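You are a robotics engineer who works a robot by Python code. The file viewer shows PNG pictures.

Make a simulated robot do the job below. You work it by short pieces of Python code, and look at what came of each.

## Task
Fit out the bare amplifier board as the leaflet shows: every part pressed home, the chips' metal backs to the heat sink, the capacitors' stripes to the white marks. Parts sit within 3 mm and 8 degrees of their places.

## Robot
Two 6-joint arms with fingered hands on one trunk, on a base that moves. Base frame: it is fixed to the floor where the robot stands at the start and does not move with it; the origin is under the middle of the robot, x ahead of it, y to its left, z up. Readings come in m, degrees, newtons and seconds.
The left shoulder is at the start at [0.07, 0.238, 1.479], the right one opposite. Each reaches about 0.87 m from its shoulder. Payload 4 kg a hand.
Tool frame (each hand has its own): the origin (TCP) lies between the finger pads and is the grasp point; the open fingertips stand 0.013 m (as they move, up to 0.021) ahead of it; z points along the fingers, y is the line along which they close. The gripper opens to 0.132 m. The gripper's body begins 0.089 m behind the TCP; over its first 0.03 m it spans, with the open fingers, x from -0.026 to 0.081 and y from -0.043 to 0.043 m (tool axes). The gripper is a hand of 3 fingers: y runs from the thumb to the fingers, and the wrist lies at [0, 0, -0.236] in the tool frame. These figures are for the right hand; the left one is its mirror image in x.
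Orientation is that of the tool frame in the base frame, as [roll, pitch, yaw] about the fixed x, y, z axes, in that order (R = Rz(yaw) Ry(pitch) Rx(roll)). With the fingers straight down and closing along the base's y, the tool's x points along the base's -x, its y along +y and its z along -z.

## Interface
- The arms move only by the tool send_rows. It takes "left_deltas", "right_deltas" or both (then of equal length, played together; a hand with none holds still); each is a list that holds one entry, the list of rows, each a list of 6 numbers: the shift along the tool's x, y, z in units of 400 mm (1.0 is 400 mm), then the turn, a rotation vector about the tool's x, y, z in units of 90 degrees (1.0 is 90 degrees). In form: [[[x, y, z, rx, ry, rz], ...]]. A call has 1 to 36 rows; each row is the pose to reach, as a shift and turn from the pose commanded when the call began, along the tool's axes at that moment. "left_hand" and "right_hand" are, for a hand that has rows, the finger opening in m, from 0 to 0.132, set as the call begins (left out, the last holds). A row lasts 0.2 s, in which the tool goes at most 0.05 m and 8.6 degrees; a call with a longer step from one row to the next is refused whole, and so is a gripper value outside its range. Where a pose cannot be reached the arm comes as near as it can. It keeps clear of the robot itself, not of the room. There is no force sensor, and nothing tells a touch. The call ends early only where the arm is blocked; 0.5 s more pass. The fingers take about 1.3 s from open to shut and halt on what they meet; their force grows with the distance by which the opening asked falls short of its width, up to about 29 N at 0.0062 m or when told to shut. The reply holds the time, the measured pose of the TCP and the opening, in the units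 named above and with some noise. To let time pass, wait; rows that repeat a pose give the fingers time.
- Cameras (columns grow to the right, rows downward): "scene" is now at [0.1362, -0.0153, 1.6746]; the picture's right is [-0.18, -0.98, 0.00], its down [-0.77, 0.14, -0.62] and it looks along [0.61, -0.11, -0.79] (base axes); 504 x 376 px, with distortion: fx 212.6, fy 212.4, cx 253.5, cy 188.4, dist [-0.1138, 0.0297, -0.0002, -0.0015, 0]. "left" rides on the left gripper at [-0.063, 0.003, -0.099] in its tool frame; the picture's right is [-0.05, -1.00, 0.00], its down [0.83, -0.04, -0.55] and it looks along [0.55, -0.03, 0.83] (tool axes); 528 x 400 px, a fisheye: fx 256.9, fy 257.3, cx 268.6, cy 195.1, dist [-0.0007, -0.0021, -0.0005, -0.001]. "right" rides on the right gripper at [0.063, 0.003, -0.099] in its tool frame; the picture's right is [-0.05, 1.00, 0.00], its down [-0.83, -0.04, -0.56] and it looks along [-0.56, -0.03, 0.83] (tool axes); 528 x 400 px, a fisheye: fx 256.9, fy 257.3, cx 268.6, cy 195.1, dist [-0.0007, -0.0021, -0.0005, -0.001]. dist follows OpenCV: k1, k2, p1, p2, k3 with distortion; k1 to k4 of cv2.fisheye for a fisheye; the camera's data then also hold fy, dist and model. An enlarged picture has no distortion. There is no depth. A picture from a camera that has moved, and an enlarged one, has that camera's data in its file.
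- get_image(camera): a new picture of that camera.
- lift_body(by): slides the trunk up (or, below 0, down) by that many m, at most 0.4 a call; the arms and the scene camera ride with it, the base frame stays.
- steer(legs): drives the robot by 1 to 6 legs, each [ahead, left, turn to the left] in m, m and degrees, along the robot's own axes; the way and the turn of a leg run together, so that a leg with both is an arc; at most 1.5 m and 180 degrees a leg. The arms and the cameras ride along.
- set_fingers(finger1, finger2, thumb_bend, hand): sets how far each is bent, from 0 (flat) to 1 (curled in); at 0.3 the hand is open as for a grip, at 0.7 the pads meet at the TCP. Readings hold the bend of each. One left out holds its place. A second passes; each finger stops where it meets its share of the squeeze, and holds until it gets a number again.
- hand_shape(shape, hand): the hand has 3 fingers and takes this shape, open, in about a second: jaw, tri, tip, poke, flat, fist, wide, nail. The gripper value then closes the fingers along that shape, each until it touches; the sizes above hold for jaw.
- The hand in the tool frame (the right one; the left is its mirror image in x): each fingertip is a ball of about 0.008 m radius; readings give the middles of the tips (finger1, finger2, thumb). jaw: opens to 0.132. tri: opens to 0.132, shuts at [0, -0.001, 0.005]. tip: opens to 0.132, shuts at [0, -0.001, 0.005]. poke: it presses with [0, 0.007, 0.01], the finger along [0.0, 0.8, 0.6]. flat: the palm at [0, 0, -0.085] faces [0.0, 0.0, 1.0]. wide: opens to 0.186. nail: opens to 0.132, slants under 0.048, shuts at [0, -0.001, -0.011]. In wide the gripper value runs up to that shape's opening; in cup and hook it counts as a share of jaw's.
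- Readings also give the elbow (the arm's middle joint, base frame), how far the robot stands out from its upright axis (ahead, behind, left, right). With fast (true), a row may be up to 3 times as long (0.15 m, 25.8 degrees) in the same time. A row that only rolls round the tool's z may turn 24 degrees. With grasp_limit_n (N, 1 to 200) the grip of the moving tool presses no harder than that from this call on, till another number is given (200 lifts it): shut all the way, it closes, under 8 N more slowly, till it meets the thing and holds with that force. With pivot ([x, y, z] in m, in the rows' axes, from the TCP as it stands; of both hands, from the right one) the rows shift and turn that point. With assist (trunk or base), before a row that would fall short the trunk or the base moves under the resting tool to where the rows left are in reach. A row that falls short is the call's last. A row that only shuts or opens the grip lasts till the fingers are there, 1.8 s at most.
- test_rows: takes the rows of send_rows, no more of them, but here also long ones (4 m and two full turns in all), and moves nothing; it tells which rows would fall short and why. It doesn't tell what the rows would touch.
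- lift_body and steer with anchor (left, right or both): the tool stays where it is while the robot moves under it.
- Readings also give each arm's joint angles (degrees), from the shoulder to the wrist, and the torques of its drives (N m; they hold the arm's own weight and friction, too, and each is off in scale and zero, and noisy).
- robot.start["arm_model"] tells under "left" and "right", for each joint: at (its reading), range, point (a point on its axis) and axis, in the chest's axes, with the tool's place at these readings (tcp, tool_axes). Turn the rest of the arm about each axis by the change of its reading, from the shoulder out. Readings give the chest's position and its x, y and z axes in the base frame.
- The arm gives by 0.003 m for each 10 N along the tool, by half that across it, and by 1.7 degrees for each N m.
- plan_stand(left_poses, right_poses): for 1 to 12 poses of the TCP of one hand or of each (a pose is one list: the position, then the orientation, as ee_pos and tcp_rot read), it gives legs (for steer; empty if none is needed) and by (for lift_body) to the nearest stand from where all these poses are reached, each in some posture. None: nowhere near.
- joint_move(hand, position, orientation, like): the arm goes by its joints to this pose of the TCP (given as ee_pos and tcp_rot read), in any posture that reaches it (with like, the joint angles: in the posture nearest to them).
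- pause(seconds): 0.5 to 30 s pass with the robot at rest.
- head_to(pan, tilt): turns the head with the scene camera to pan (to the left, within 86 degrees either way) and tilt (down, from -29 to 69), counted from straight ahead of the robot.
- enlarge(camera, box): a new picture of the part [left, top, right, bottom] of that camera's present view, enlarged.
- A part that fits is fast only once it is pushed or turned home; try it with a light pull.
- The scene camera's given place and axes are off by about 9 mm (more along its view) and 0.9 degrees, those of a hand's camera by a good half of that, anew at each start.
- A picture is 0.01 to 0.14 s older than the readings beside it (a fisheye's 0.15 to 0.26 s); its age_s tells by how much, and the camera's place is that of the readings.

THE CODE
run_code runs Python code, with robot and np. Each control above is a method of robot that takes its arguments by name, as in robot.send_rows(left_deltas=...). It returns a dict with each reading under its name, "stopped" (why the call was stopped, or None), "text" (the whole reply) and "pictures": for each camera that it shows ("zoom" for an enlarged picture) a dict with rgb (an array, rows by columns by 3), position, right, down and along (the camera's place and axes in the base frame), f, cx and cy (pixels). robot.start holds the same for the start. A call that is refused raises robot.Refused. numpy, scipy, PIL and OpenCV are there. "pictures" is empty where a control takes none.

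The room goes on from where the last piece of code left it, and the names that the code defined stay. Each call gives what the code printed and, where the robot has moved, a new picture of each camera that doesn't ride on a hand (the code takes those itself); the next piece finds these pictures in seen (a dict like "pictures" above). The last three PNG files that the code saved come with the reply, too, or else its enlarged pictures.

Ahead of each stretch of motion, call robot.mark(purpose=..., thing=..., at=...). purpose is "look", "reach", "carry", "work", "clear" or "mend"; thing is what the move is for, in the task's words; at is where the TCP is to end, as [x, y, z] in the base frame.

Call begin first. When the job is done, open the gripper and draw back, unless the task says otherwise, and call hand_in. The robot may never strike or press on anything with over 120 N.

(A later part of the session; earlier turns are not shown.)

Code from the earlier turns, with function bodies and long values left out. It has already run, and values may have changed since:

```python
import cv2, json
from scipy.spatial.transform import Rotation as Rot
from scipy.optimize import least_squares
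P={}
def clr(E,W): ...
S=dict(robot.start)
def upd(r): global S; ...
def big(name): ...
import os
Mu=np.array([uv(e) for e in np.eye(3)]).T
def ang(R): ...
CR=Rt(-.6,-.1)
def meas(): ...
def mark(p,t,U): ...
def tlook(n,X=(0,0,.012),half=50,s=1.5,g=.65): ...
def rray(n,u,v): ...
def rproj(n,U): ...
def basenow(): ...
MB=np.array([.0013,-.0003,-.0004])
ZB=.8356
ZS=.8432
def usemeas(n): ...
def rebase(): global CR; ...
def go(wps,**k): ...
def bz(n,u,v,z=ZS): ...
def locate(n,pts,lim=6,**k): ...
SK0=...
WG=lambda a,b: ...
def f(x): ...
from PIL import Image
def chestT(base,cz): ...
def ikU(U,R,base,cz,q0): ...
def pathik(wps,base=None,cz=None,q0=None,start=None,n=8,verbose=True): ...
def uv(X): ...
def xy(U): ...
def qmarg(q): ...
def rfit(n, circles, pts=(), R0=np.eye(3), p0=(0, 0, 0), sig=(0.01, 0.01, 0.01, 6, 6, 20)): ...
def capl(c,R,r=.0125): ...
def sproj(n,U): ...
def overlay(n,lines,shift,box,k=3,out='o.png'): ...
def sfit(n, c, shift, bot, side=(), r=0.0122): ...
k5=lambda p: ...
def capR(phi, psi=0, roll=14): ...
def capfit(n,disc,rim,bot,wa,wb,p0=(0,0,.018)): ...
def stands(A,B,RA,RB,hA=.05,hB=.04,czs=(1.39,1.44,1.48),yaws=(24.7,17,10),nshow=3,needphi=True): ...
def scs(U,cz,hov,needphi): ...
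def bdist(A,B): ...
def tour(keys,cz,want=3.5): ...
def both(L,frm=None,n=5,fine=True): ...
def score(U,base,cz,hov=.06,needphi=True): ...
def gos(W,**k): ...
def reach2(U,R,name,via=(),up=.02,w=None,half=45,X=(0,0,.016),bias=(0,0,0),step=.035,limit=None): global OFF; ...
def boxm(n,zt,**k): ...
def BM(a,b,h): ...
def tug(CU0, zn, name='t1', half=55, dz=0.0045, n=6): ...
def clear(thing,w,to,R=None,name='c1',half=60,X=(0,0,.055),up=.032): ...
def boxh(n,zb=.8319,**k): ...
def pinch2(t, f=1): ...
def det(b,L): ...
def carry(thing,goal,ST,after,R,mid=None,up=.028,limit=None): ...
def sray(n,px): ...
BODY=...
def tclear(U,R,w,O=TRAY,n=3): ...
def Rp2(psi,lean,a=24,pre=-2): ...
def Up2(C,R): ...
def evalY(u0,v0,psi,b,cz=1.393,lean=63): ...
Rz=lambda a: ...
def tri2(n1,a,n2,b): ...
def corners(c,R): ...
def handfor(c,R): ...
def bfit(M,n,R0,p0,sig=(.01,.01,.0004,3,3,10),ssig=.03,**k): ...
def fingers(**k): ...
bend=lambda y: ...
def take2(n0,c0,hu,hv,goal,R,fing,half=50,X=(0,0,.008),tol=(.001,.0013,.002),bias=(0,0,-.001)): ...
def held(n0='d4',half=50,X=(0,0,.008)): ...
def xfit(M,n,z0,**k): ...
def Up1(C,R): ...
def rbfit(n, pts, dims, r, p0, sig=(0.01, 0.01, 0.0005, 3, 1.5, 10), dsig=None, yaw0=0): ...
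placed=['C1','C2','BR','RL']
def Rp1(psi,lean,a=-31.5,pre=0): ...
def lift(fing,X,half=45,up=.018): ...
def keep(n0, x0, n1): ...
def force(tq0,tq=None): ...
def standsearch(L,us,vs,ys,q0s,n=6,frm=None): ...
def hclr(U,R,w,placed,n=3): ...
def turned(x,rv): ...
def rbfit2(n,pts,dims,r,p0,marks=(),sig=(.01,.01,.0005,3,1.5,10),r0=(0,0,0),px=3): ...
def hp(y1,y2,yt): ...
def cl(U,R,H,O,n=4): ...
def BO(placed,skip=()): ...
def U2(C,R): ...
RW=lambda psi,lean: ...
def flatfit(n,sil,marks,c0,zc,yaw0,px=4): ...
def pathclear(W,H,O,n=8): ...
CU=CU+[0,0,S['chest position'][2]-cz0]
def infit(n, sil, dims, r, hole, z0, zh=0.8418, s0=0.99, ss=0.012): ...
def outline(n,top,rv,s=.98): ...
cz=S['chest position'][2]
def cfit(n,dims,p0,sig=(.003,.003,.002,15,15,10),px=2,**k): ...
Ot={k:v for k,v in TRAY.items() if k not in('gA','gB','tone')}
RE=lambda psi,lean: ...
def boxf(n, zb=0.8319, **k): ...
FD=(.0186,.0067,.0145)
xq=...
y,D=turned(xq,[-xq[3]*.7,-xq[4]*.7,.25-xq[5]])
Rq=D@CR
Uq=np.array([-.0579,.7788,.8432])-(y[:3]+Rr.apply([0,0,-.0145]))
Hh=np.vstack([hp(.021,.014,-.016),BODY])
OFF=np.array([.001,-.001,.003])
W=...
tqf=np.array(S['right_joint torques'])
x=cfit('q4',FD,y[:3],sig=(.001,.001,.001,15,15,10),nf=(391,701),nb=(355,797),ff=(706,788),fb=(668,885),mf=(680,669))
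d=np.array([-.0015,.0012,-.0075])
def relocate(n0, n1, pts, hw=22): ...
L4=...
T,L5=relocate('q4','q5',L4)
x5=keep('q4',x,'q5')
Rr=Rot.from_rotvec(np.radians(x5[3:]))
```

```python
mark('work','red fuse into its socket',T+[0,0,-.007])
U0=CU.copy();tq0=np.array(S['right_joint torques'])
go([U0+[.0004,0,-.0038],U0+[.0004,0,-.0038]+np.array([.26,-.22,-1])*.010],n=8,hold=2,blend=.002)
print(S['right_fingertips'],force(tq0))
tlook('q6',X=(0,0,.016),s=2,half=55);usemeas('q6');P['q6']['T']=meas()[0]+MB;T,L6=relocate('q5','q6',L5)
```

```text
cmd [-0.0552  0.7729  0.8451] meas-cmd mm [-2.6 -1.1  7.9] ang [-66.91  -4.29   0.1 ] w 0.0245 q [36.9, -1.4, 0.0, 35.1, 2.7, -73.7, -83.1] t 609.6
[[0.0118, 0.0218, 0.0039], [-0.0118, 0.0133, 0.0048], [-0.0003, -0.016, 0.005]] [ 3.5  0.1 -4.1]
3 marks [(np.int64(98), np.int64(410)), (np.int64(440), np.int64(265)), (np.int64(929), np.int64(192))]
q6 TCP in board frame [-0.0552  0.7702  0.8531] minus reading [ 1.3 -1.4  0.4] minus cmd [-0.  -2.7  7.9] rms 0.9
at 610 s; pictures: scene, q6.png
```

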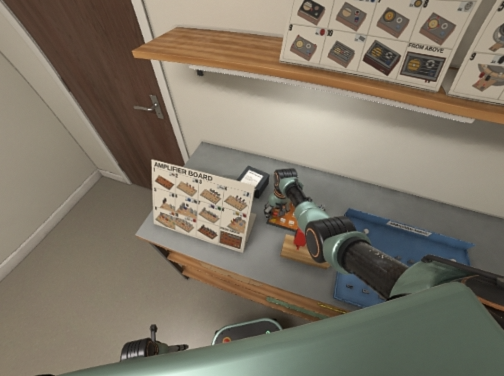

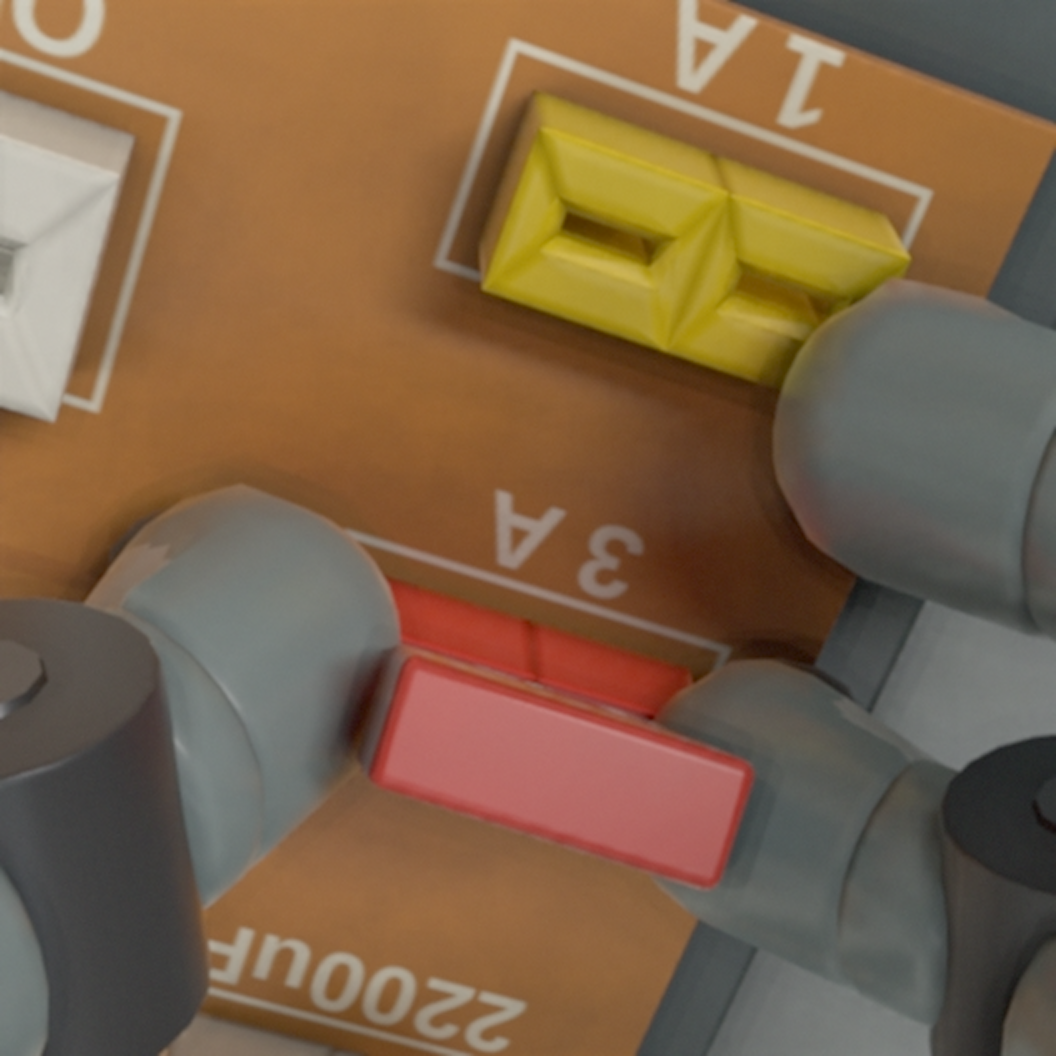

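```python
T=locate('q6',[((-.0703,.7726,ZB),(727,651)),((-.0293,.7697,ZB),(98,410)),((-.0293,.752,ZB),(178,113)),((-.0454,.7552,ZB),(437,265)),((-.0701,.7421,ZB),(930,192)),((-.0455,.7423,ZB),(513,42))])
x=cfit('q6',FD,(-.003,.002,.008),sig=(.005,.005,.005,40,15,10),nf=(410,655),nb=(368,781),ff=(755,765),fb=(713,892),lf=(405,648),mf=(668,726))
Rr=Rot.from_rotvec(np.radians(x[3:]));print('top',x[:3]+T,'foot',x[:3]+Rr.apply([0,0,-.0145])+T,'tips',x[:3]+Rr.apply([0,0,-.0205])+T)
tb=np.array(S['right_fingertips'])@(Mu@P['q6']['CR']).T;print(tb+T,Rr.inv().apply(tb-x[:3])*1000)
tlook('q7',X=P['q6']['CR'].T@Mu.T@(np.array([-.058,.777,.848])-T),s=2,half=30,g=.6)
```

```text
q6 TCP in board frame [-0.0553  0.7703  0.8529] minus reading [ 1.1 -1.3  0.3] minus cmd [-0.1 -2.6  7.8] rms 2.0
q6 pos mm [-2.3  1.4  6.7] rot [23.3  1.  -0.9] rms px 9.4
top [-0.0576  0.7717  0.8596] foot [-0.0578  0.7774  0.8463] tips [-0.0579  0.7798  0.8408]
[[-0.0709  0.7507  0.8508]
 [-0.0724  0.7757  0.8485]
 [-0.0409  0.7765  0.847 ]] [[-12.8595 -23.0041   0.0207]
 [-14.5839  -1.0293 -11.9856]
 [ 16.8575  -0.2722 -13.2691]]
at 610 s; pictures: q7.png
```

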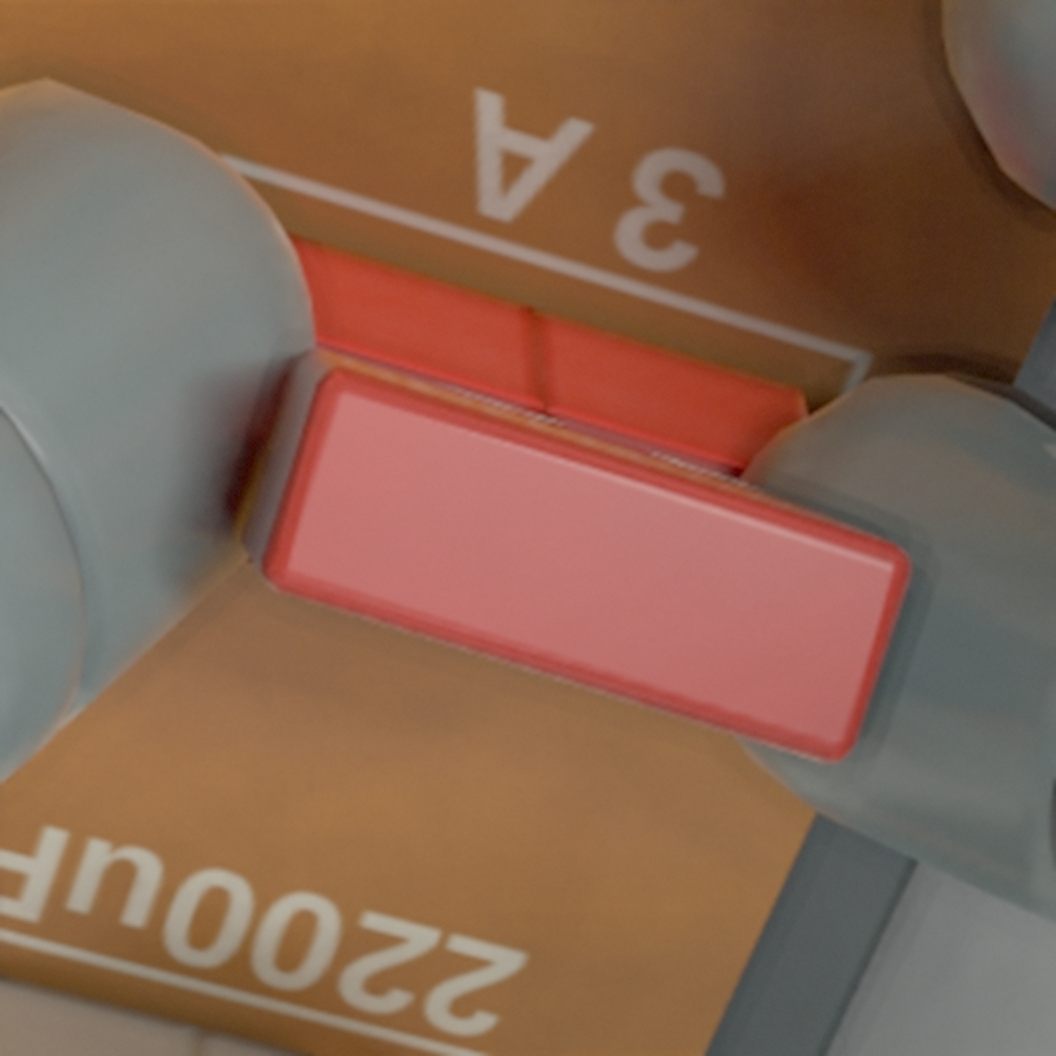

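```python
mark('mend','red fuse upright in its socket',T+[0,.0033,0])
go([CU+[-.0016,.0032,.002]],n=4,hold=2)
print(S['right_fingertips'],force(tq0))
tlook('q8',X=(0,0,.016),s=2,half=55);usemeas('q8');P['q8']['T']=meas()[0]+MB
```

```text
cmd [-0.0568  0.7761  0.8471] meas-cmd mm [-0.7 -2.3  6.1] ang [-66.78  -4.23  -0.27] w 0.0252 q [38.3, -1.3, 0.0, 32.7, 2.6, -72.9, -83.1] t 611.0
[[0.0121, 0.0226, 0.0053], [-0.0115, 0.0119, 0.0051], [-0.0004, -0.0158, 0.0057]] [ 0.7  3.3 -4.9]
at 611 s; pictures: scene, q8.png
```

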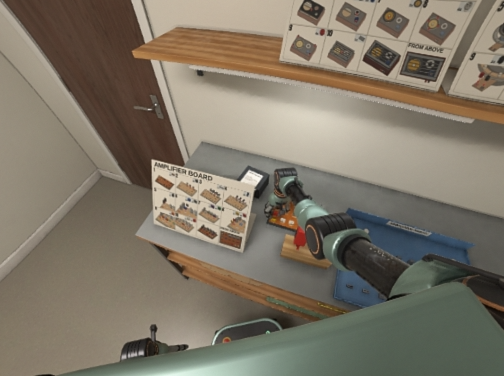

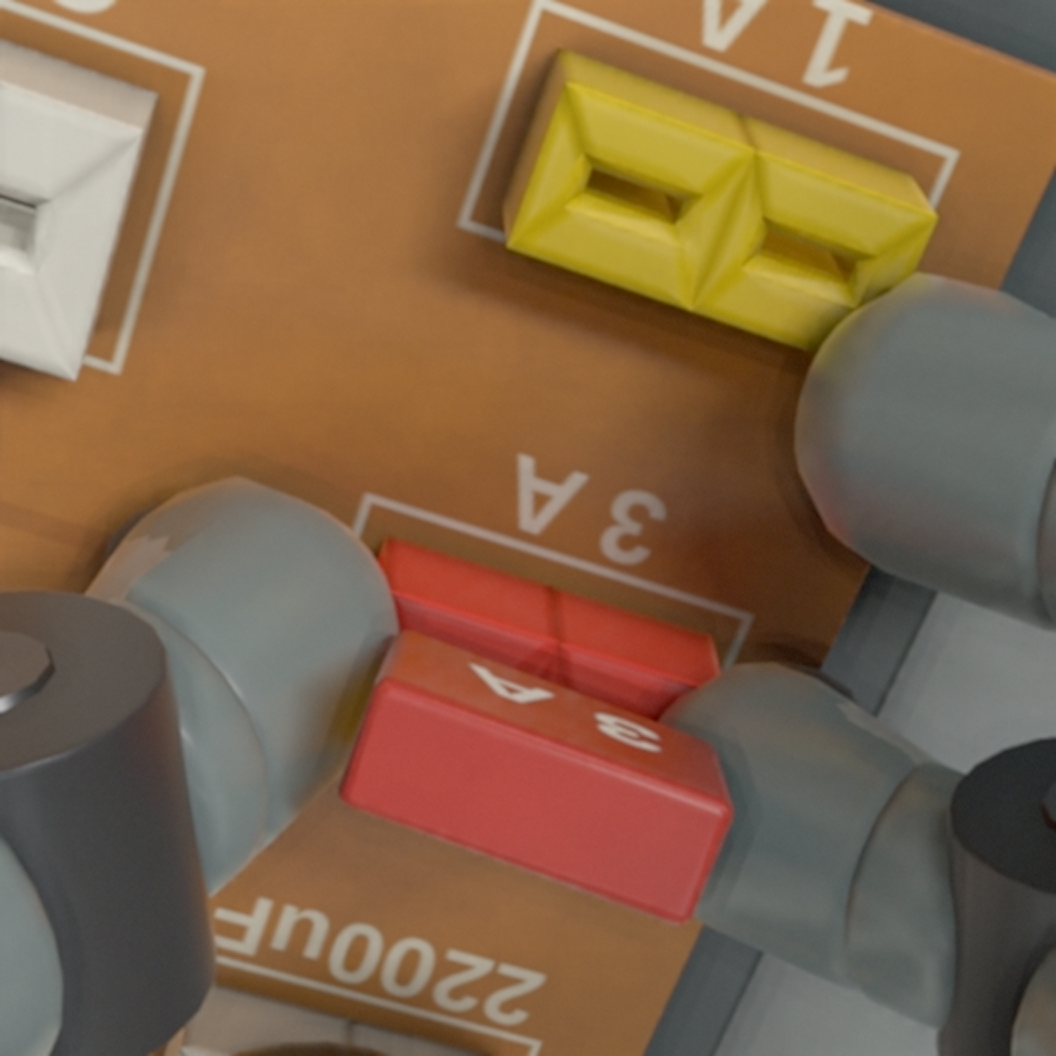

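```python
T=locate('q8',[((-.0703,.7726,ZB),(750,617)),((-.0455,.7726,ZB),(367,495)),((-.0293,.7697,ZB),(120,371)),((-.0293,.752,ZB),(202,71)),((-.0454,.7552,ZB),(461,224)),((-.0701,.7421,ZB),(956,154)),((-.0689,.807,ZB),(539,1043))])
x=cfit('q8',FD,(-.003,.003,.007),sig=(.005,.005,.005,40,15,10),nf=(381,680),nb=(338,797),ff=(734,808),fb=(689,925),lf=(402,628))
Rr=Rot.from_rotvec(np.radians(x[3:]));print('top',x[:3]+T,'foot',x[:3]+Rr.apply([0,0,-.0145])+T,'tips',x[:3]+Rr.apply([0,0,-.0205])+T)
tb=np.array(S['right_fingertips'])@(Mu@P['q8']['CR']).T;print(tb+T,Rr.inv().apply(tb-x[:3])*1000)
```

```text
q8 TCP in board frame [-0.0549  0.7727  0.8533] minus reading [ 1.3 -0.8  0.5] minus cmd [ 1.9 -3.3  6.2] rms 2.0
q8 pos mm [-0.2  0.5 12.3] rot [14.2  8.4 -0.6] rms px 2.1
top [-0.0551  0.7733  0.8657] foot [-0.0572  0.7768  0.8518] tips [-0.058   0.7783  0.846 ]
[[-0.071   0.7524  0.8498]
 [-0.0705  0.7783  0.8484]
 [-0.0407  0.779   0.8467]] [[-13.6199 -24.5067 -12.3855]
 [-12.7091   0.2482 -19.992 ]
 [ 17.0136   1.3114 -17.4833]]
at 611 s; pictures: none, as the robot has not moved
```

```python
def sfit2(n,dims,hole,L,z0=.8405,px=2,zs=.002,ss=.01,**k):
    # box standing with its pin tips at the hole: free tip height, leans, yaw, scale
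    T=P[n]['T'];a,b,h=np.array(dims)*[.5,.5,1];M={'nb':(a,b,0),'nf':(a,-b,0),'fb':(-a,b,0),'ff':(-a,-b,0),'lb':(a,b,-h),'lf':(a,-b,-h),'mb':(-a,b,-h),'mf':(-a,-b,-h)}
    X=np.array([M[c] for c in k])+[0,0,L];I=np.array(list(k.values()),float)
    f=lambda x:np.r_[((rproj(n,np.r_[hole[0]+x[5],hole[1]+x[6],x[0]]-T+Rot.from_rotvec(np.radians(x[1:4])).apply(X*x[4]))-I)/px).ravel(),(x[0]-z0)/zs,x[2]/3,(x[4]-1)/ss,x[5:]/.0004]
    s=least_squares(f,[z0,0,0,0,1,0,0],x_scale=[.001,1,1,1,.01,.001,.001]);x=s.x;top=np.r_[hole[0]+x[5],hole[1]+x[6],x[0]]+Rot.from_rotvec(np.radians(x[1:4])).apply([0,0,L])
    print(n,'top',top,'tip z',round(x[0],4),'rot',x[1:4].round(1),'scale',x[4].round(3),'slop',(x[5:]*1000).round(1),'rms px',(np.sqrt((s.fun[:-5]**2).mean())*px).round(1));return top
top=sfit2('q8',FD,SK0['A3'],.0205,nf=(381,680),nb=(338,797),ff=(734,808),fb=(689,925),lf=(402,628))
sfit2('q6',FD,SK0['A3'],.0205,nf=(410,655),nb=(368,781),ff=(755,765),fb=(713,892))
im=Image.open('q8.png').convert('RGB');print(im.size)
```

```text
q8 top [-0.0554  0.774   0.8642] tip z 0.8445 rot [14.2  8.  -0.8] scale 1.011 slop [-0.2 -0.1] rms px 2.2
q6 top [-0.057   0.7706  0.8618] tip z 0.8431 rot [24.5  2.9 -0.8] scale 1.01 slop [ 0. -0.] rms px 1.0
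(1056, 1056)
at 611 s; pictures: none, as the robot has not moved
```

```python
tlook('q9',X=P['q8']['CR'].T@Mu.T@(np.array([-.056,.776,.855])-T),s=2,half=28,g=.6);usemeas('q9');P['q9']['T']=T;P['q9']['CR']=P['q8']['CR']
print(S['right_joint angles'],S['right_fingertips'])
```

```text
[38.3, -1.3, 0.0, 32.7, 2.6, -72.9, -83.1] [[0.0121, 0.0226, 0.0053], [-0.0115, 0.0119, 0.0051], [-0.0004, -0.0158, 0.0057]]
at 611 s; pictures: q9.png
```

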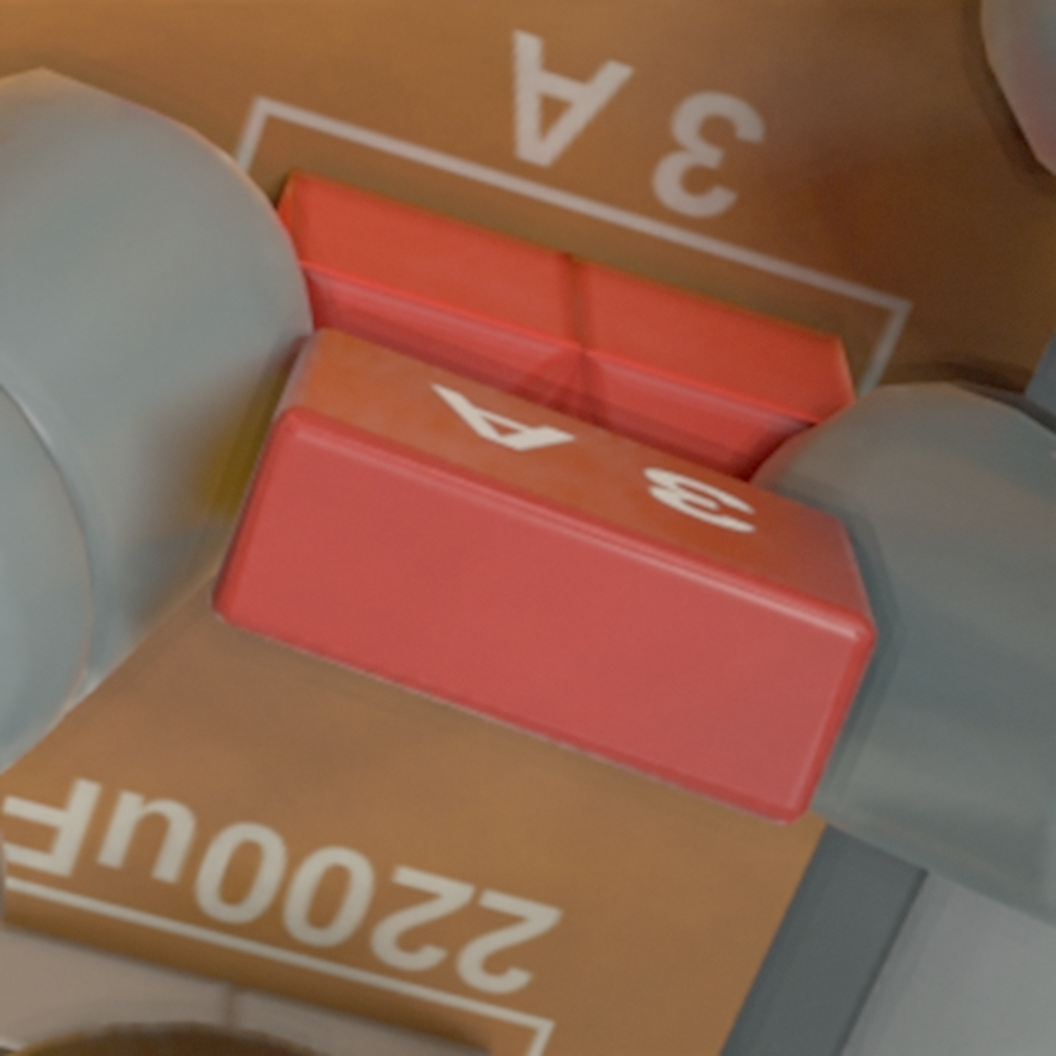

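```python
K=dict(nf=(287,403),nb=(208,611),ff=(880,631),fb=(797,829),lf=(320,325),mf=(839,513))
for dims in(FD,(.0187,.0068,.0143)):
    x=cfit('q9',dims,(-.003,.003,.01),sig=(.01,.01,.01,40,20,10),px=3,**K)
    Rr=Rot.from_rotvec(np.radians(x[3:]));print('top',x[:3]+T,'foot',x[:3]+Rr.apply([0,0,-.0145])+T,'tips',x[:3]+Rr.apply([[.0053,0,-.0205],[-.0053,0,-.0205]])+T)
    tb=np.array(S['right_fingertips'])@(Mu@P['q9']['CR']).T;print(Rr.inv().apply(tb-x[:3])*1000)
# the same free fit on the earlier pictures, for the depth bias
for n,k in(('q2',dict(nf=(367,586),nb=(329,699),ff=(725,682),fb=(684,796),lf=(378,466),mf=(709,560))),('q4',dict(nf=(391,701),nb=(355,797),ff=(706,788),fb=(668,885),mf=(680,669)))): cfit(n,FD,(0,.005,0),sig=(.01,.01,.01,40,20,10),**k)
```

```text
q9 pos mm [-0.2  0.5 12.3] rot [14.2  7.8 -1.4] rms px 3.4
top [-0.0551  0.7733  0.8656] foot [-0.057   0.7768  0.8517] tips [[-0.0525  0.7783  0.8452]
 [-0.063   0.7784  0.8467]]
[[-13.4786 -24.6819 -12.173 ]
 [-12.9617   0.0765 -19.8048]
 [ 16.7757   1.4975 -17.6767]]
q9 pos mm [-0.4  0.9 11.7] rot [14.1  7.7 -1.4] rms px 3.7
top [-0.0552  0.7736  0.865 ] foot [-0.0571  0.7772  0.851 ] tips [[-0.0526  0.7786  0.8445]
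 [-0.0631  0.7787  0.846 ]]
[[-13.4222 -24.8384 -11.4577]
 [-12.9229  -0.0622 -19.0324]
 [ 16.8174   1.3609 -16.9467]]
q2 pos mm [-1.1  4.2 -0.6] rot [ 0.8 -0.3 -1. ] rms px 1.2
q4 pos mm [-2.8  6.9 -0.5] rot [-0.2 -0.8  0.6] rms px 1.6
at 611 s; pictures: none, as the robot has not moved
```

```python
x=cfit('q9',FD,(-.003,.003,.01),sig=(.01,.01,.01,40,20,10),px=3,**K);xq9=x.copy()
y,D=turned(x,[-13,-2.5,1.5]);Rn=D@P['q9']['CR'];Rr=Rot.from_rotvec(np.radians(y[3:]));tip=y[:3]+Rr.apply([0,0,-.021])
Un=np.array([-.058,.7791,.8455])-tip;print(y[3:].round(1),Un,ang(Rn).round(1),cl(Un,Rn,np.vstack([hp(.0226,.0135,-.015),BODY]),BO(placed,['board']),6))
for dz in(0,-.04,-.06,-.08):
    q,e,E,W_=ikU(Un,Rn,basenow(),cz+dz,np.array(S['right_joint angles']));print(dz,q.round(0),round(e,1),round(clr(E,W_),3))
```

```text
q9 pos mm [-0.2  0.5 12.3] rot [14.2  7.8 -1.4] rms px 3.4
[ 1.1  5.2 -0.5] [-0.0553  0.7754  0.8545] [-65.1 -14.2 -10.1] A3:-1.3#42 A1:5.0#21 RL:6.5#8 C2:10.8#8 O1:11.0#0 F1:34.2#12
0 [ 51.   0.   0.  11.   8. -71. -87.] 27.0 0.074
-0.04 [ 54.   0.   0.  11.   8. -77. -87.] 12.6 0.075
-0.06 [ 56.   0.   0.  11.   8. -80. -87.] 6.0 0.075
-0.08 [ 56.   0.   0.  14.   8. -85. -86.] 0.0 0.075
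at 611 s; pictures: none, as the robot has not moved
```

```python
for dz in(-.10,-.12,-.14):
    q,e,E,W_=ikU(Un,Rn,basenow(),cz+dz,np.array(S['right_joint angles']));q2,e2,E2,W2=ikU(T+[0,0,.01],CR,basenow(),cz+dz,np.array(S['right_joint angles']));print(dz,q.round(0),round(e,1),round(clr(E,W_),3),'| untilted',q2.round(0),round(clr(E2,W2),3),E2.round(2))
print(S['left_ee_pos'],uv(np.array(S['left_ee_pos'])),S['left_elbow'],uv(np.array(S['left_elbow'])),S['stands out'])
```

```text
-0.1 [ 49.   0.   0.  30.   8. -94. -85.] 0.0 0.043 | untilted [ 32.  -2.   0.  63.   2. -97. -82.] 0.005 [0.12 0.52 1.1 ]
-0.12 [  47.    0.    0.   38.    8. -100.  -84.] 0.0 0.024 | untilted [  33.   -2.    0.   66.    2. -101.  -82.] -0.008 [0.12 0.52 1.08]
-0.14 [  46.    0.    0.   43.    8. -104.  -84.] 0.0 0.007 | untilted [  33.   -2.    0.   69.    2. -104.  -82.] -0.02 [0.11 0.52 1.06]
[0.0665, 0.3237, 0.6909] [-0.2955  0.148   0.6909] [-0.0685, 0.162, 1.1652] [-0.1742 -0.0242  1.1652] [0.619, 0.256, 0.394, 0.293]
at 611 s; pictures: none, as the robot has not moved
```

```python
y,D=turned(x,[-10.5,-2.5,1.5]);Rn=D@P['q9']['CR'];Rr=Rot.from_rotvec(np.radians(y[3:]));tip=y[:3]+Rr.apply([0,0,-.021])
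Un=np.array([-.058,.7791,.8455])-tip
for U_,R_ in((Un,Rn),(Un+[0,0,.006],Rn),(T+[0,0,.008],CR)):
    q,e,E,W_=ikU(U_,R_,basenow(),cz-.085,np.array(S['right_joint angles']));print(q.round(0),round(e,1),round(clr(E,W_),3))
go([CU+[0,0,.009]],n=5,hold=1);print(S['right_fingertips'])
tlook('d4',X=(0,0,.008),s=1,half=50);usemeas('d4')
```

```text
[ 47.  -0.   0.  33.   6. -92. -85.] 0.0 0.046
[ 46.  -0.   0.  35.   6. -94. -85.] 0.0 0.046
[ 33.  -2.   0.  59.   2. -94. -82.] 0.0 0.014
cmd [-0.0568  0.7761  0.8561] meas-cmd mm [ 0.8 -0.4  3.2] ang [-66.8   -4.12  -0.31] w 0.024 q [36.6, -1.3, 0.0, 37.1, 2.4, -75.6, -83.0] t 612.7
[[0.012, 0.0217, 0.0046], [-0.012, 0.0111, 0.0041], [-0.0002, -0.0155, 0.0043]]
at 613 s; pictures: scene, d4.png
```

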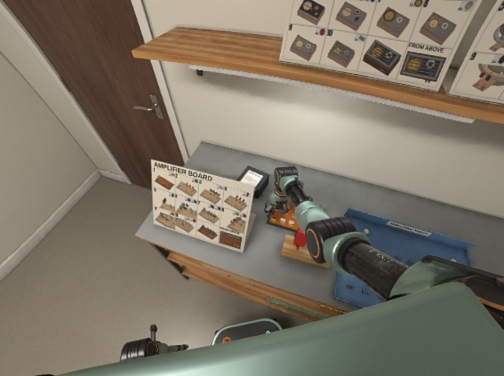

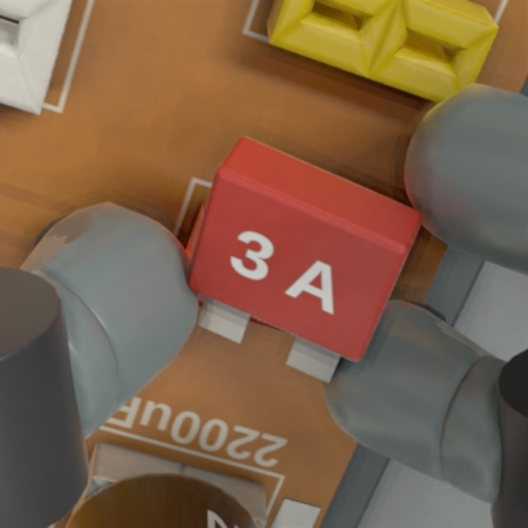

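```python
tlook('q10',X=(0,0,.008),s=2,half=50);usemeas('q10');P['q10']['T']=meas()[0]+MB;print(P['q10']['T'],S['right_joint torques'])
```

```text
[-0.0548  0.7753  0.8589] [11.81, -0.63, 0.2, 5.07, 0.09, -0.05, 0.07]
at 613 s; pictures: q10.png
```

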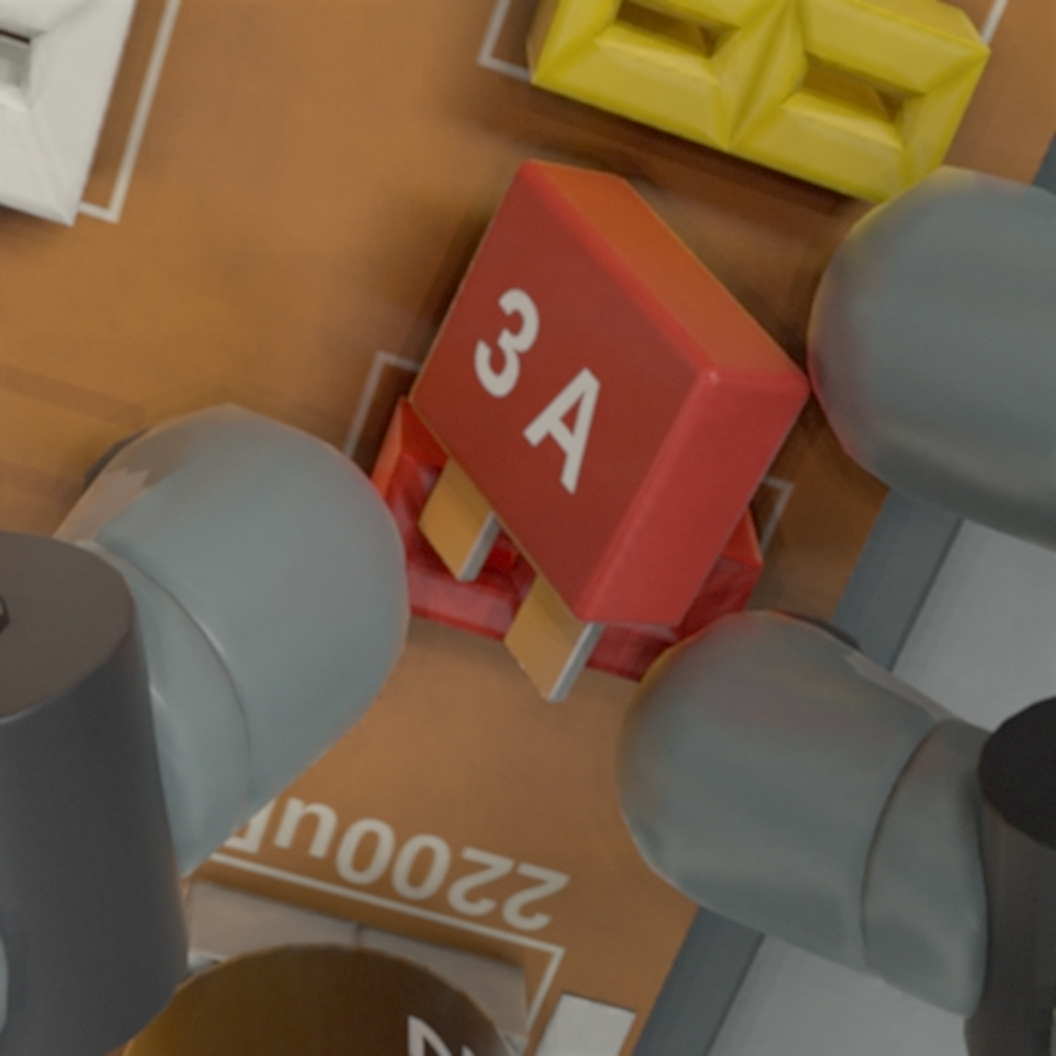

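```python
import time;time.sleep(1.5)
tlook('q11',X=(0,0,.012),s=2,half=55);usemeas('q11');P['q11']['T']=meas()[0]+MB
```

```text
at 613 s; pictures: q11.png
```

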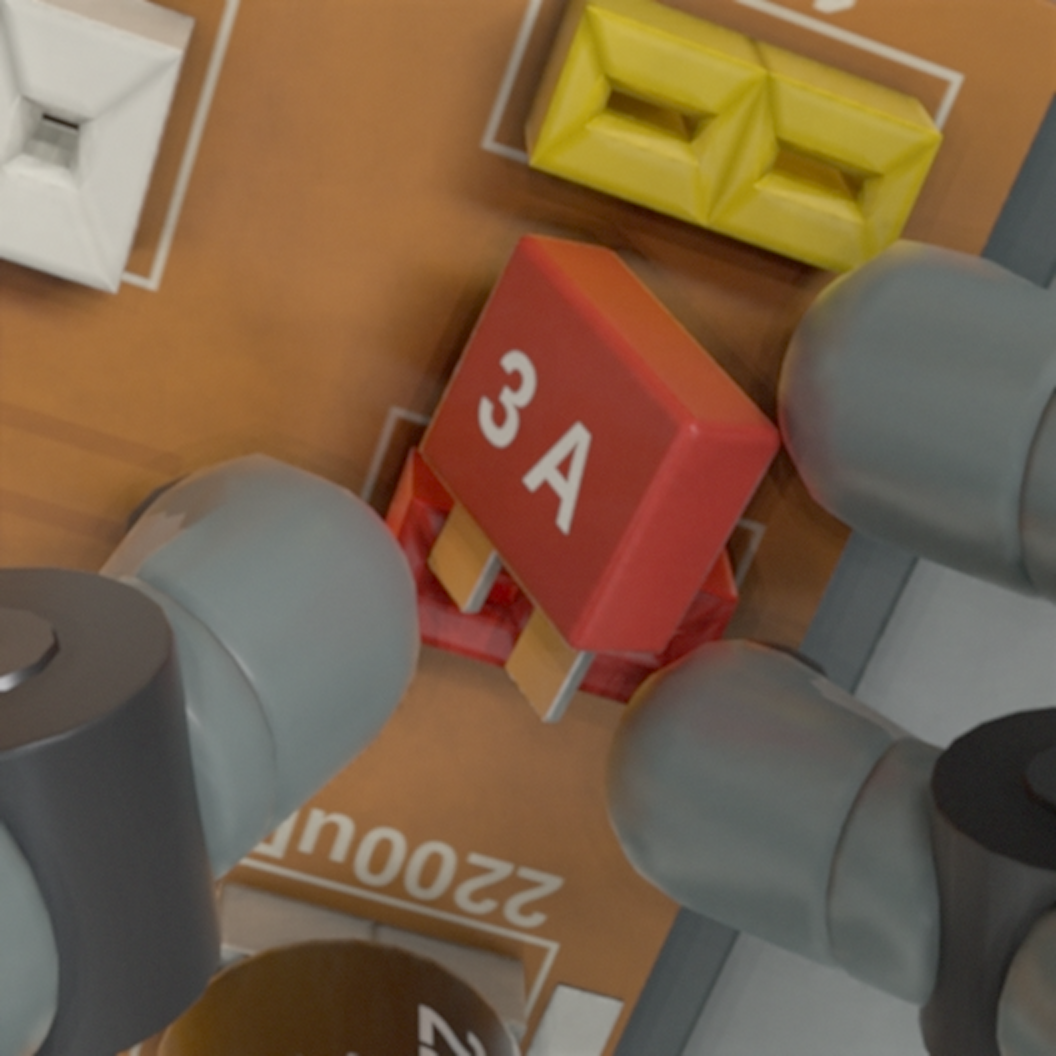

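```python
T=locate('q11',[((-.0703,.7726,ZB),(760,526)),((-.0455,.7726,ZB),(391,409)),((-.0293,.7697,ZB),(155,286)),((-.0454,.7552,ZB),(486,146)),((-.0701,.7421,ZB),(960,76)),((-.0689,.807,ZB),(556,944))])
def gfit(n,dims,p0,R0,px=2,**k):
    a,b,h=np.array(dims)*[.5,.5,1];M={'nb':(a,b,0),'nf':(a,-b,0),'fb':(-a,b,0),'ff':(-a,-b,0),'lb':(a,b,-h),'lf':(a,-b,-h),'mb':(-a,b,-h),'mf':(-a,-b,-h)}
    X=np.array([M[c] for c in k]);I=np.array(list(k.values()),float);T=P[n]['T']
    s=least_squares(lambda x:((rproj(n,x[:3]-T+(Rot.from_rotvec(x[3:])*R0).apply(X))-I)/px).ravel(),np.r_[p0,0,0,0],x_scale=[.001]*3+[.02]*3);R=Rot.from_rotvec(s.x[3:])*R0
    print(n,'rms px',(np.sqrt((s.fun**2).mean())*px).round(1),'top',s.x[:3],'centre',s.x[:3]+R.apply([0,0,-h/2]));print(' width',R.apply([1,0,0]).round(2),'thick',R.apply([0,1,0]).round(2),'up',R.apply([0,0,1]).round(2))
    print({c:(s.x[:3]+R.apply(m)).round(4).tolist() for c,m in M.items()});return s.x[:3],R
p,Rz_=gfit('q11',FD,(-.058,.76,.845),Rot.from_euler('xy',[90,40],degrees=True),nb=(524,235),fb=(690,425),mb=(575,650),lb=(420,452),nf=(612,249),ff=(782,432),mf=(663,651))
for nm,px_ in(('left blade outer tip',(552,722)),('left blade inner tip',(504,670)),('right blade inner tip',(468,613)),('right outer',(427,562))):
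    o,d_=rray('q11',*px_);nrm=Rz_.apply([0,1,0]);t=((p-T)-o)@nrm/(d_@nrm);print(nm,(Rz_.inv().apply(o+t*d_+T-p)*1000).round(1),(o+t*d_+T).round(4))
print(np.array(S['right_fingertips'])@(Mu@P['q11']['CR']).T+T)
```

```text
q11 TCP in board frame [-0.0539  0.7738  0.8603] minus reading [ 1.  -1.5  1.3] minus cmd [ 2.9 -2.2  4.1] rms 2.0
q11 rms px 2.2 top [-0.0553  0.7577  0.8518] centre [-0.0548  0.7649  0.8512]
 width [ 0.5  -0.1  -0.86] thick [ 0.86 -0.02  0.5 ] up [-0.07 -0.99  0.08]
{'nb': [-0.0478, 0.7567, 0.8455], 'nf': [-0.0536, 0.7568, 0.8421], 'fb': [-0.0571, 0.7586, 0.8615], 'ff': [-0.0629, 0.7587, 0.8581], 'lb': [-0.0468, 0.7711, 0.8443], 'lf': [-0.0526, 0.7713, 0.841], 'mb': [-0.0561, 0.773, 0.8603], 'mf': [-0.0619, 0.7731, 0.857]}
left blade outer tip [ -7.3   0.  -21.4] [-0.0576  0.7797  0.8564]
left blade inner tip [ -1.8   0.  -22. ] [-0.0548  0.7797  0.8517]
right blade inner tip [  3.1   0.  -21.6] [-0.0523  0.7789  0.8474]
right outer [  8.5   0.  -21.8] [-0.0496  0.7785  0.8428]
[[-0.0692  0.754   0.8573]
 [-0.0689  0.7803  0.8563]
 [-0.0398  0.7798  0.8551]]
at 613 s; pictures: none, as the robot has not moved
```

```python
upd(robot.pause(seconds=.6))
tlook('q12',X=(0,0,.014),s=2,half=60);usemeas('q12');P['q12']['T']=meas()[0]+MB;print(S['right_fingertips'])
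```

```text
[[0.012, 0.0217, 0.0046], [-0.0122, 0.0127, 0.0051], [0.0003, -0.0165, 0.0036]]
at 614 s; pictures: scene, q12.png
```

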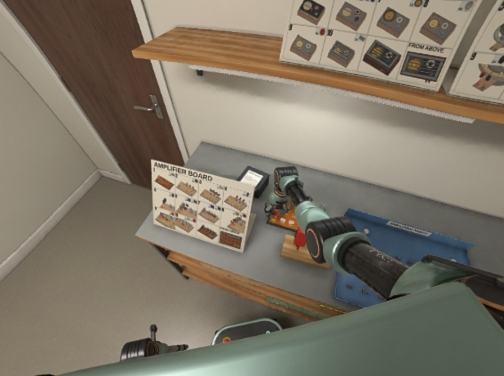

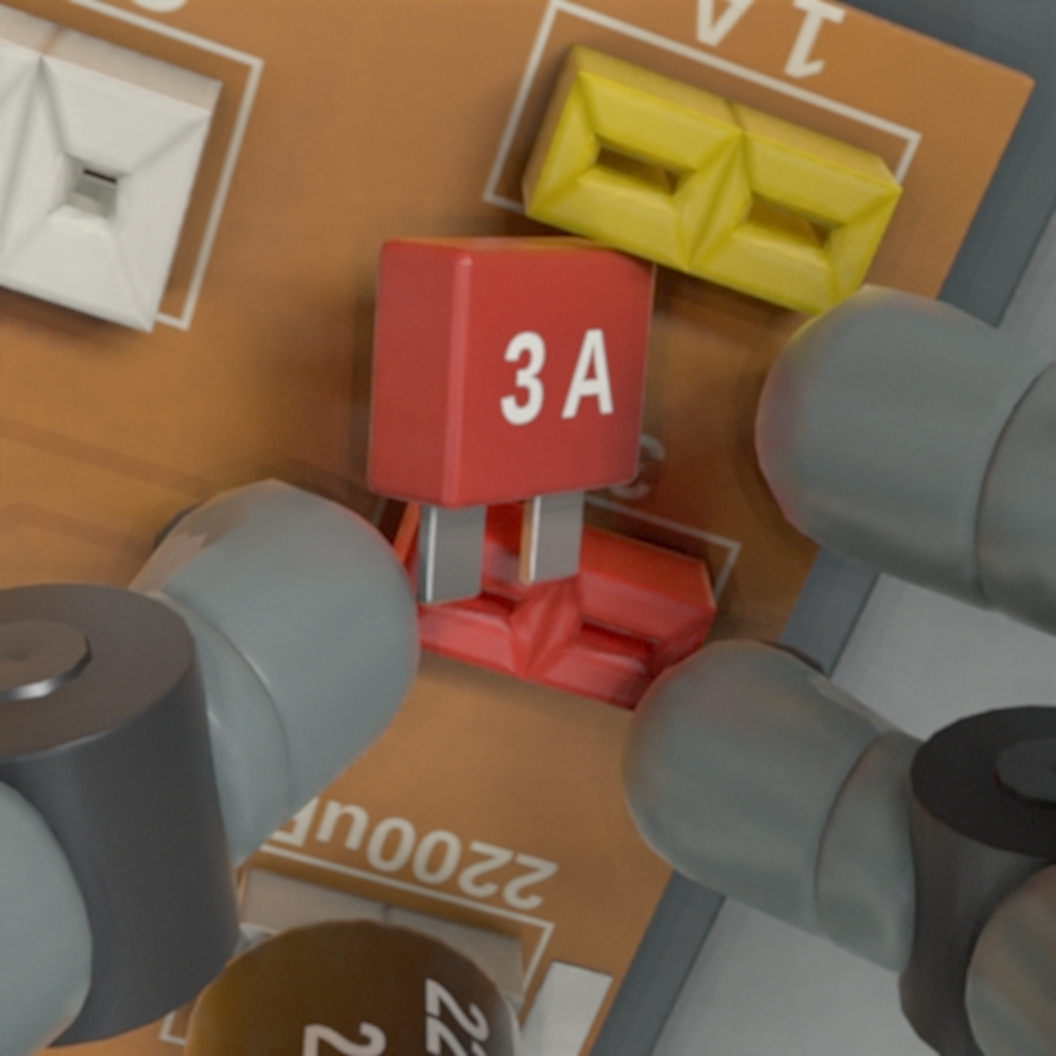

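```python
tlook('d5',X=(0,0,.014),s=2,half=60);print(np.abs(np.asarray(Image.open('d5.png'),float)-np.asarray(Image.open('q12.png'),float))[230:620,360:670].mean());os.remove('d5.png')
T=locate('q12',[((-.0703,.7726,ZB),(738,546)),((-.0293,.7697,ZB),(187,326)),((-.0293,.752,ZB),(260,62)),((-.0454,.7552,ZB),(487,198)),((-.0701,.7421,ZB),(918,136)),((-.0689,.807,ZB),(551,925))])
# the visible broad face is called 'b' here; the visible end is 'n'
p,Rz_=gfit('q12',FD,(-.05,.755,.845),Rot.from_euler('xy',[90,-45],degrees=True),nb=(465,252),fb=(655,260),mb=(636,481),lb=(450,508),nf=(380,240),lf=(367,489))
for nm,px_ in(('right blade outer tip',(425,603)),('right inner',(479,594)),('left blade inner tip',(527,583)),('left outer',(578,573))):
    o,d_=rray('q12',*px_);nrm=Rz_.apply([0,1,0]);t=((p-T)-o)@nrm/(d_@nrm);print(nm,(Rz_.inv().apply(o+t*d_+T-p)*1000).round(1),(o+t*d_+T).round(4))
```

```text
6.321058726220016
q12 TCP in board frame [-0.054   0.7739  0.8601] minus reading [ 1.  -1.4  1.1] minus cmd [ 2.8 -2.2  4. ] rms 1.4
q12 rms px 1.6 top [-0.0475  0.7552  0.8444] centre [-0.0493  0.762   0.8461]
 width [0.69 0.   0.72] thick [-0.68 -0.35  0.65] up [ 0.25 -0.94 -0.24]
{'nb': [-0.0434, 0.7541, 0.8533], 'nf': [-0.0388, 0.7564, 0.8489], 'fb': [-0.0562, 0.754, 0.8399], 'ff': [-0.0517, 0.7564, 0.8355], 'lb': [-0.047, 0.7677, 0.8567], 'lf': [-0.0425, 0.77, 0.8524], 'mb': [-0.0599, 0.7676, 0.8433], 'mf': [-0.0553, 0.77, 0.839]}
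right blade outer tip [  7.1   0.  -21.2] [-0.0479  0.7751  0.8546]
right inner [  2.    0.  -21.2] [-0.0515  0.7751  0.8509]
left blade inner tip [ -2.9   0.  -21. ] [-0.0548  0.7749  0.8474]
left outer [ -8.3   0.  -20.9] [-0.0585  0.7748  0.8434]
at 614 s; pictures: 1406_zoom.png
```

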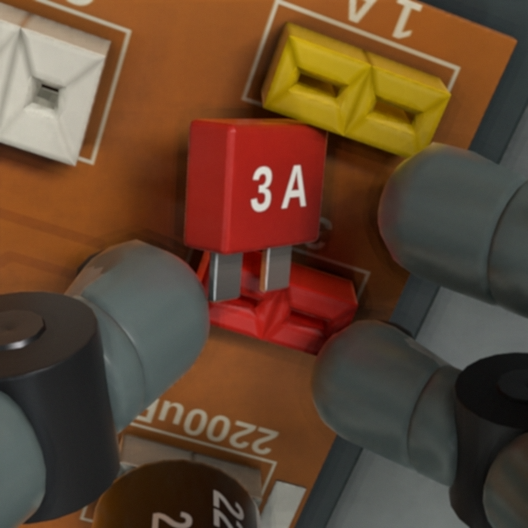

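```python
rebase();OFF=np.array([.002,-.002,.004]);Rn=RE(-90,-2);wv=.028
def Uthumb(B,R,w): return np.array(B)-Mu@R@np.array([0,-(.0085+w/2),.0042])+[.001,0,0]
Ua=Uthumb((-.0435,.7612,.8668),Rn,wv);print(Ua)
Hw=np.vstack([hp(.022,.022,-.0225),BODY]);print(cl(Uthumb((-.051,.7612,.8527),Rn,wv),Rn,Hw,BO(placed,['board'])))
mark('mend','fallen red fuse',Ua)
gos([(CU+[.001,.001,.012],CR),(Ua-OFF+[0,0,.004],Rn),(Ua-OFF,Rn)],grip=wv,limit=4,n=7,blend=.004,hold=2)
tlook('q13',X=(0,-.01,.016),s=2,half=60);usemeas('q13');P['q13']['T']=meas()[0]+MB;print(P['q13']['T'],S['right_fingertips']);tq0=np.array(S['right_joint torques'])
```

```text
[-0.0636  0.7535  0.8713]
A1:4.5#0 A3:8.7#0 O1:16.0#1 C2:29.2#10
cmd [-0.0656  0.7555  0.8673] meas-cmd mm [ 1.  -1.5  5.9] ang [-70.07  -1.95  -1.34] w 0.028 q [31.1, -4.3, 0.0, 48.6, -2.5, -81.7, -77.3] t 615.4
[-0.0633  0.7538  0.8728] [[0.012, 0.0217, 0.0046], [-0.0117, 0.0224, 0.0043], [-0.0002, -0.023, 0.003]]
at 615 s; pictures: scene, q13.png
```

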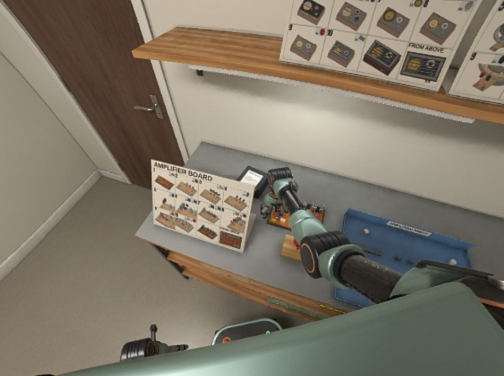

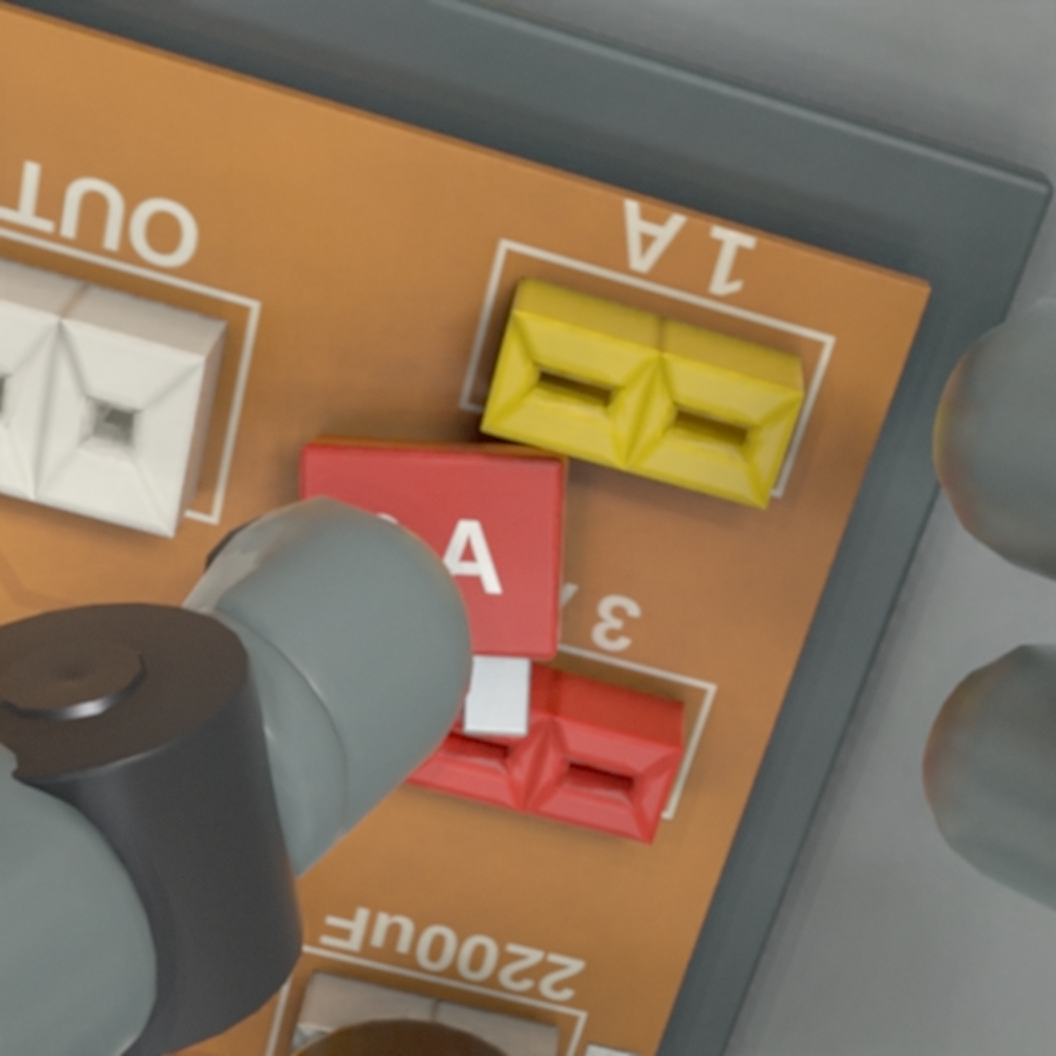

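```python
T=locate('q13',[((-.0703,.7726,ZB),(713,687)),((-.0293,.7697,ZB),(215,520)),((-.0293,.752,ZB),(258,303)),((-.0454,.7552,ZB),(463,406)),((-.0701,.7421,ZB),(831,339)),((-.0455,.7423,ZB),(502,243)),((-.0689,.807,ZB),(583,1014))])
p,Rz_=gfit('q13',FD,(-.046,.755,.84),Rot.from_euler('xz',[103,13],degrees=True),nb=(302,445),fb=(566,459),mb=(556,660),ff=(569,456),nf=(310,437))
for z in(.8422,.843): print(z,bz('q13',302,445,z),bz('q13',566,459,z),[bz('q13',556,660,z+dz) for dz in(0,.0033)])
print('blade tip',[ (bz('q13',464,733,z),bz('q13',527,738,z)) for z in(.8435,.845)])
print('board corner',bz('q13',930,285,ZB),'edge',bz('q13',672,1050,ZB),'frame',[bz('q13',1050,190,z) for z in(.826,.83)])
print(np.array(S['right_fingertips'])@(Mu@P['q13']['CR']).T+T)
```

```text
q13 TCP in board frame [-0.0627  0.7523  0.8729] minus reading [ 0.6 -1.5  0.2] minus cmd [ 2.9 -3.3  5.7] rms 1.7
q13 rms px 1.6 top [-0.0445  0.7562  0.8422] centre [-0.046   0.7629  0.8446]
 width [0.98 0.21 0.04] thick [ 0.03 -0.32  0.95] up [ 0.21 -0.92 -0.32]
{'nb': [-0.0353, 0.7571, 0.8458], 'nf': [-0.0355, 0.7592, 0.8395], 'fb': [-0.0535, 0.7532, 0.845], 'ff': [-0.0537, 0.7554, 0.8387], 'lb': [-0.0384, 0.7704, 0.8505], 'lf': [-0.0386, 0.7726, 0.8441], 'mb': [-0.0566, 0.7666, 0.8497], 'mf': [-0.0567, 0.7687, 0.8433]}
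0.8422 [-0.0351  0.7588] [-0.0536  0.7543] [array([-0.057 ,  0.7704]), array([-0.0568,  0.7686])]
0.843 [-0.0352  0.7584] [-0.0535  0.754 ] [array([-0.057 ,  0.7699]), array([-0.0567,  0.7682])]
blade tip [(array([-0.0517,  0.7779]), array([-0.0565,  0.7769])), (array([-0.0517,  0.777 ]), array([-0.0564,  0.7761]))]
board corner [-0.0758  0.7363] edge [-0.0774  0.809 ] frame [array([-0.0838,  0.7294]), array([-0.0829,  0.7285])]
[[-0.0791  0.7334  0.8691]
 [-0.0878  0.7555  0.8685]
 [-0.0412  0.7602  0.8696]]
at 615 s; pictures: none, as the robot has not moved
```

```python
OFF=T-CU;OFF[2]=.0050
W=[Uthumb(b,CR,wv)-OFF for b in[(-.0285,.7632,.862),(-.0285,.7632,.8535),(-.037,.7625,.8522),(-.0405,.762,.8465),(-.0425,.762,.8462)]]
gos(W,n=14,blend=.002,hold=1);print(force(tq0))
tlook('q14',X=(0,-.005,.010),s=2,half=60);usemeas('q14');P['q14']['T']=meas()[0]+MB;print(P['q14']['T'],S['right_fingertips'])
```

```text
cmd [-0.0655  0.7576  0.8457] meas-cmd mm [ 1.9 -1.7  6.1] ang [-70.17  -1.2   -1.48] w 0.0291 q [33.5, -4.1, 0.0, 40.7, -3.0, -76.0, -76.7] t 618.9
[-5.9  1.6 -6.9]
[-0.0622  0.7556  0.8514] [[0.012, 0.0217, 0.0046], [-0.0117, 0.0224, 0.0043], [0.0005, -0.0252, 0.0039]]
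at 619 s; pictures: scene, q14.png
```

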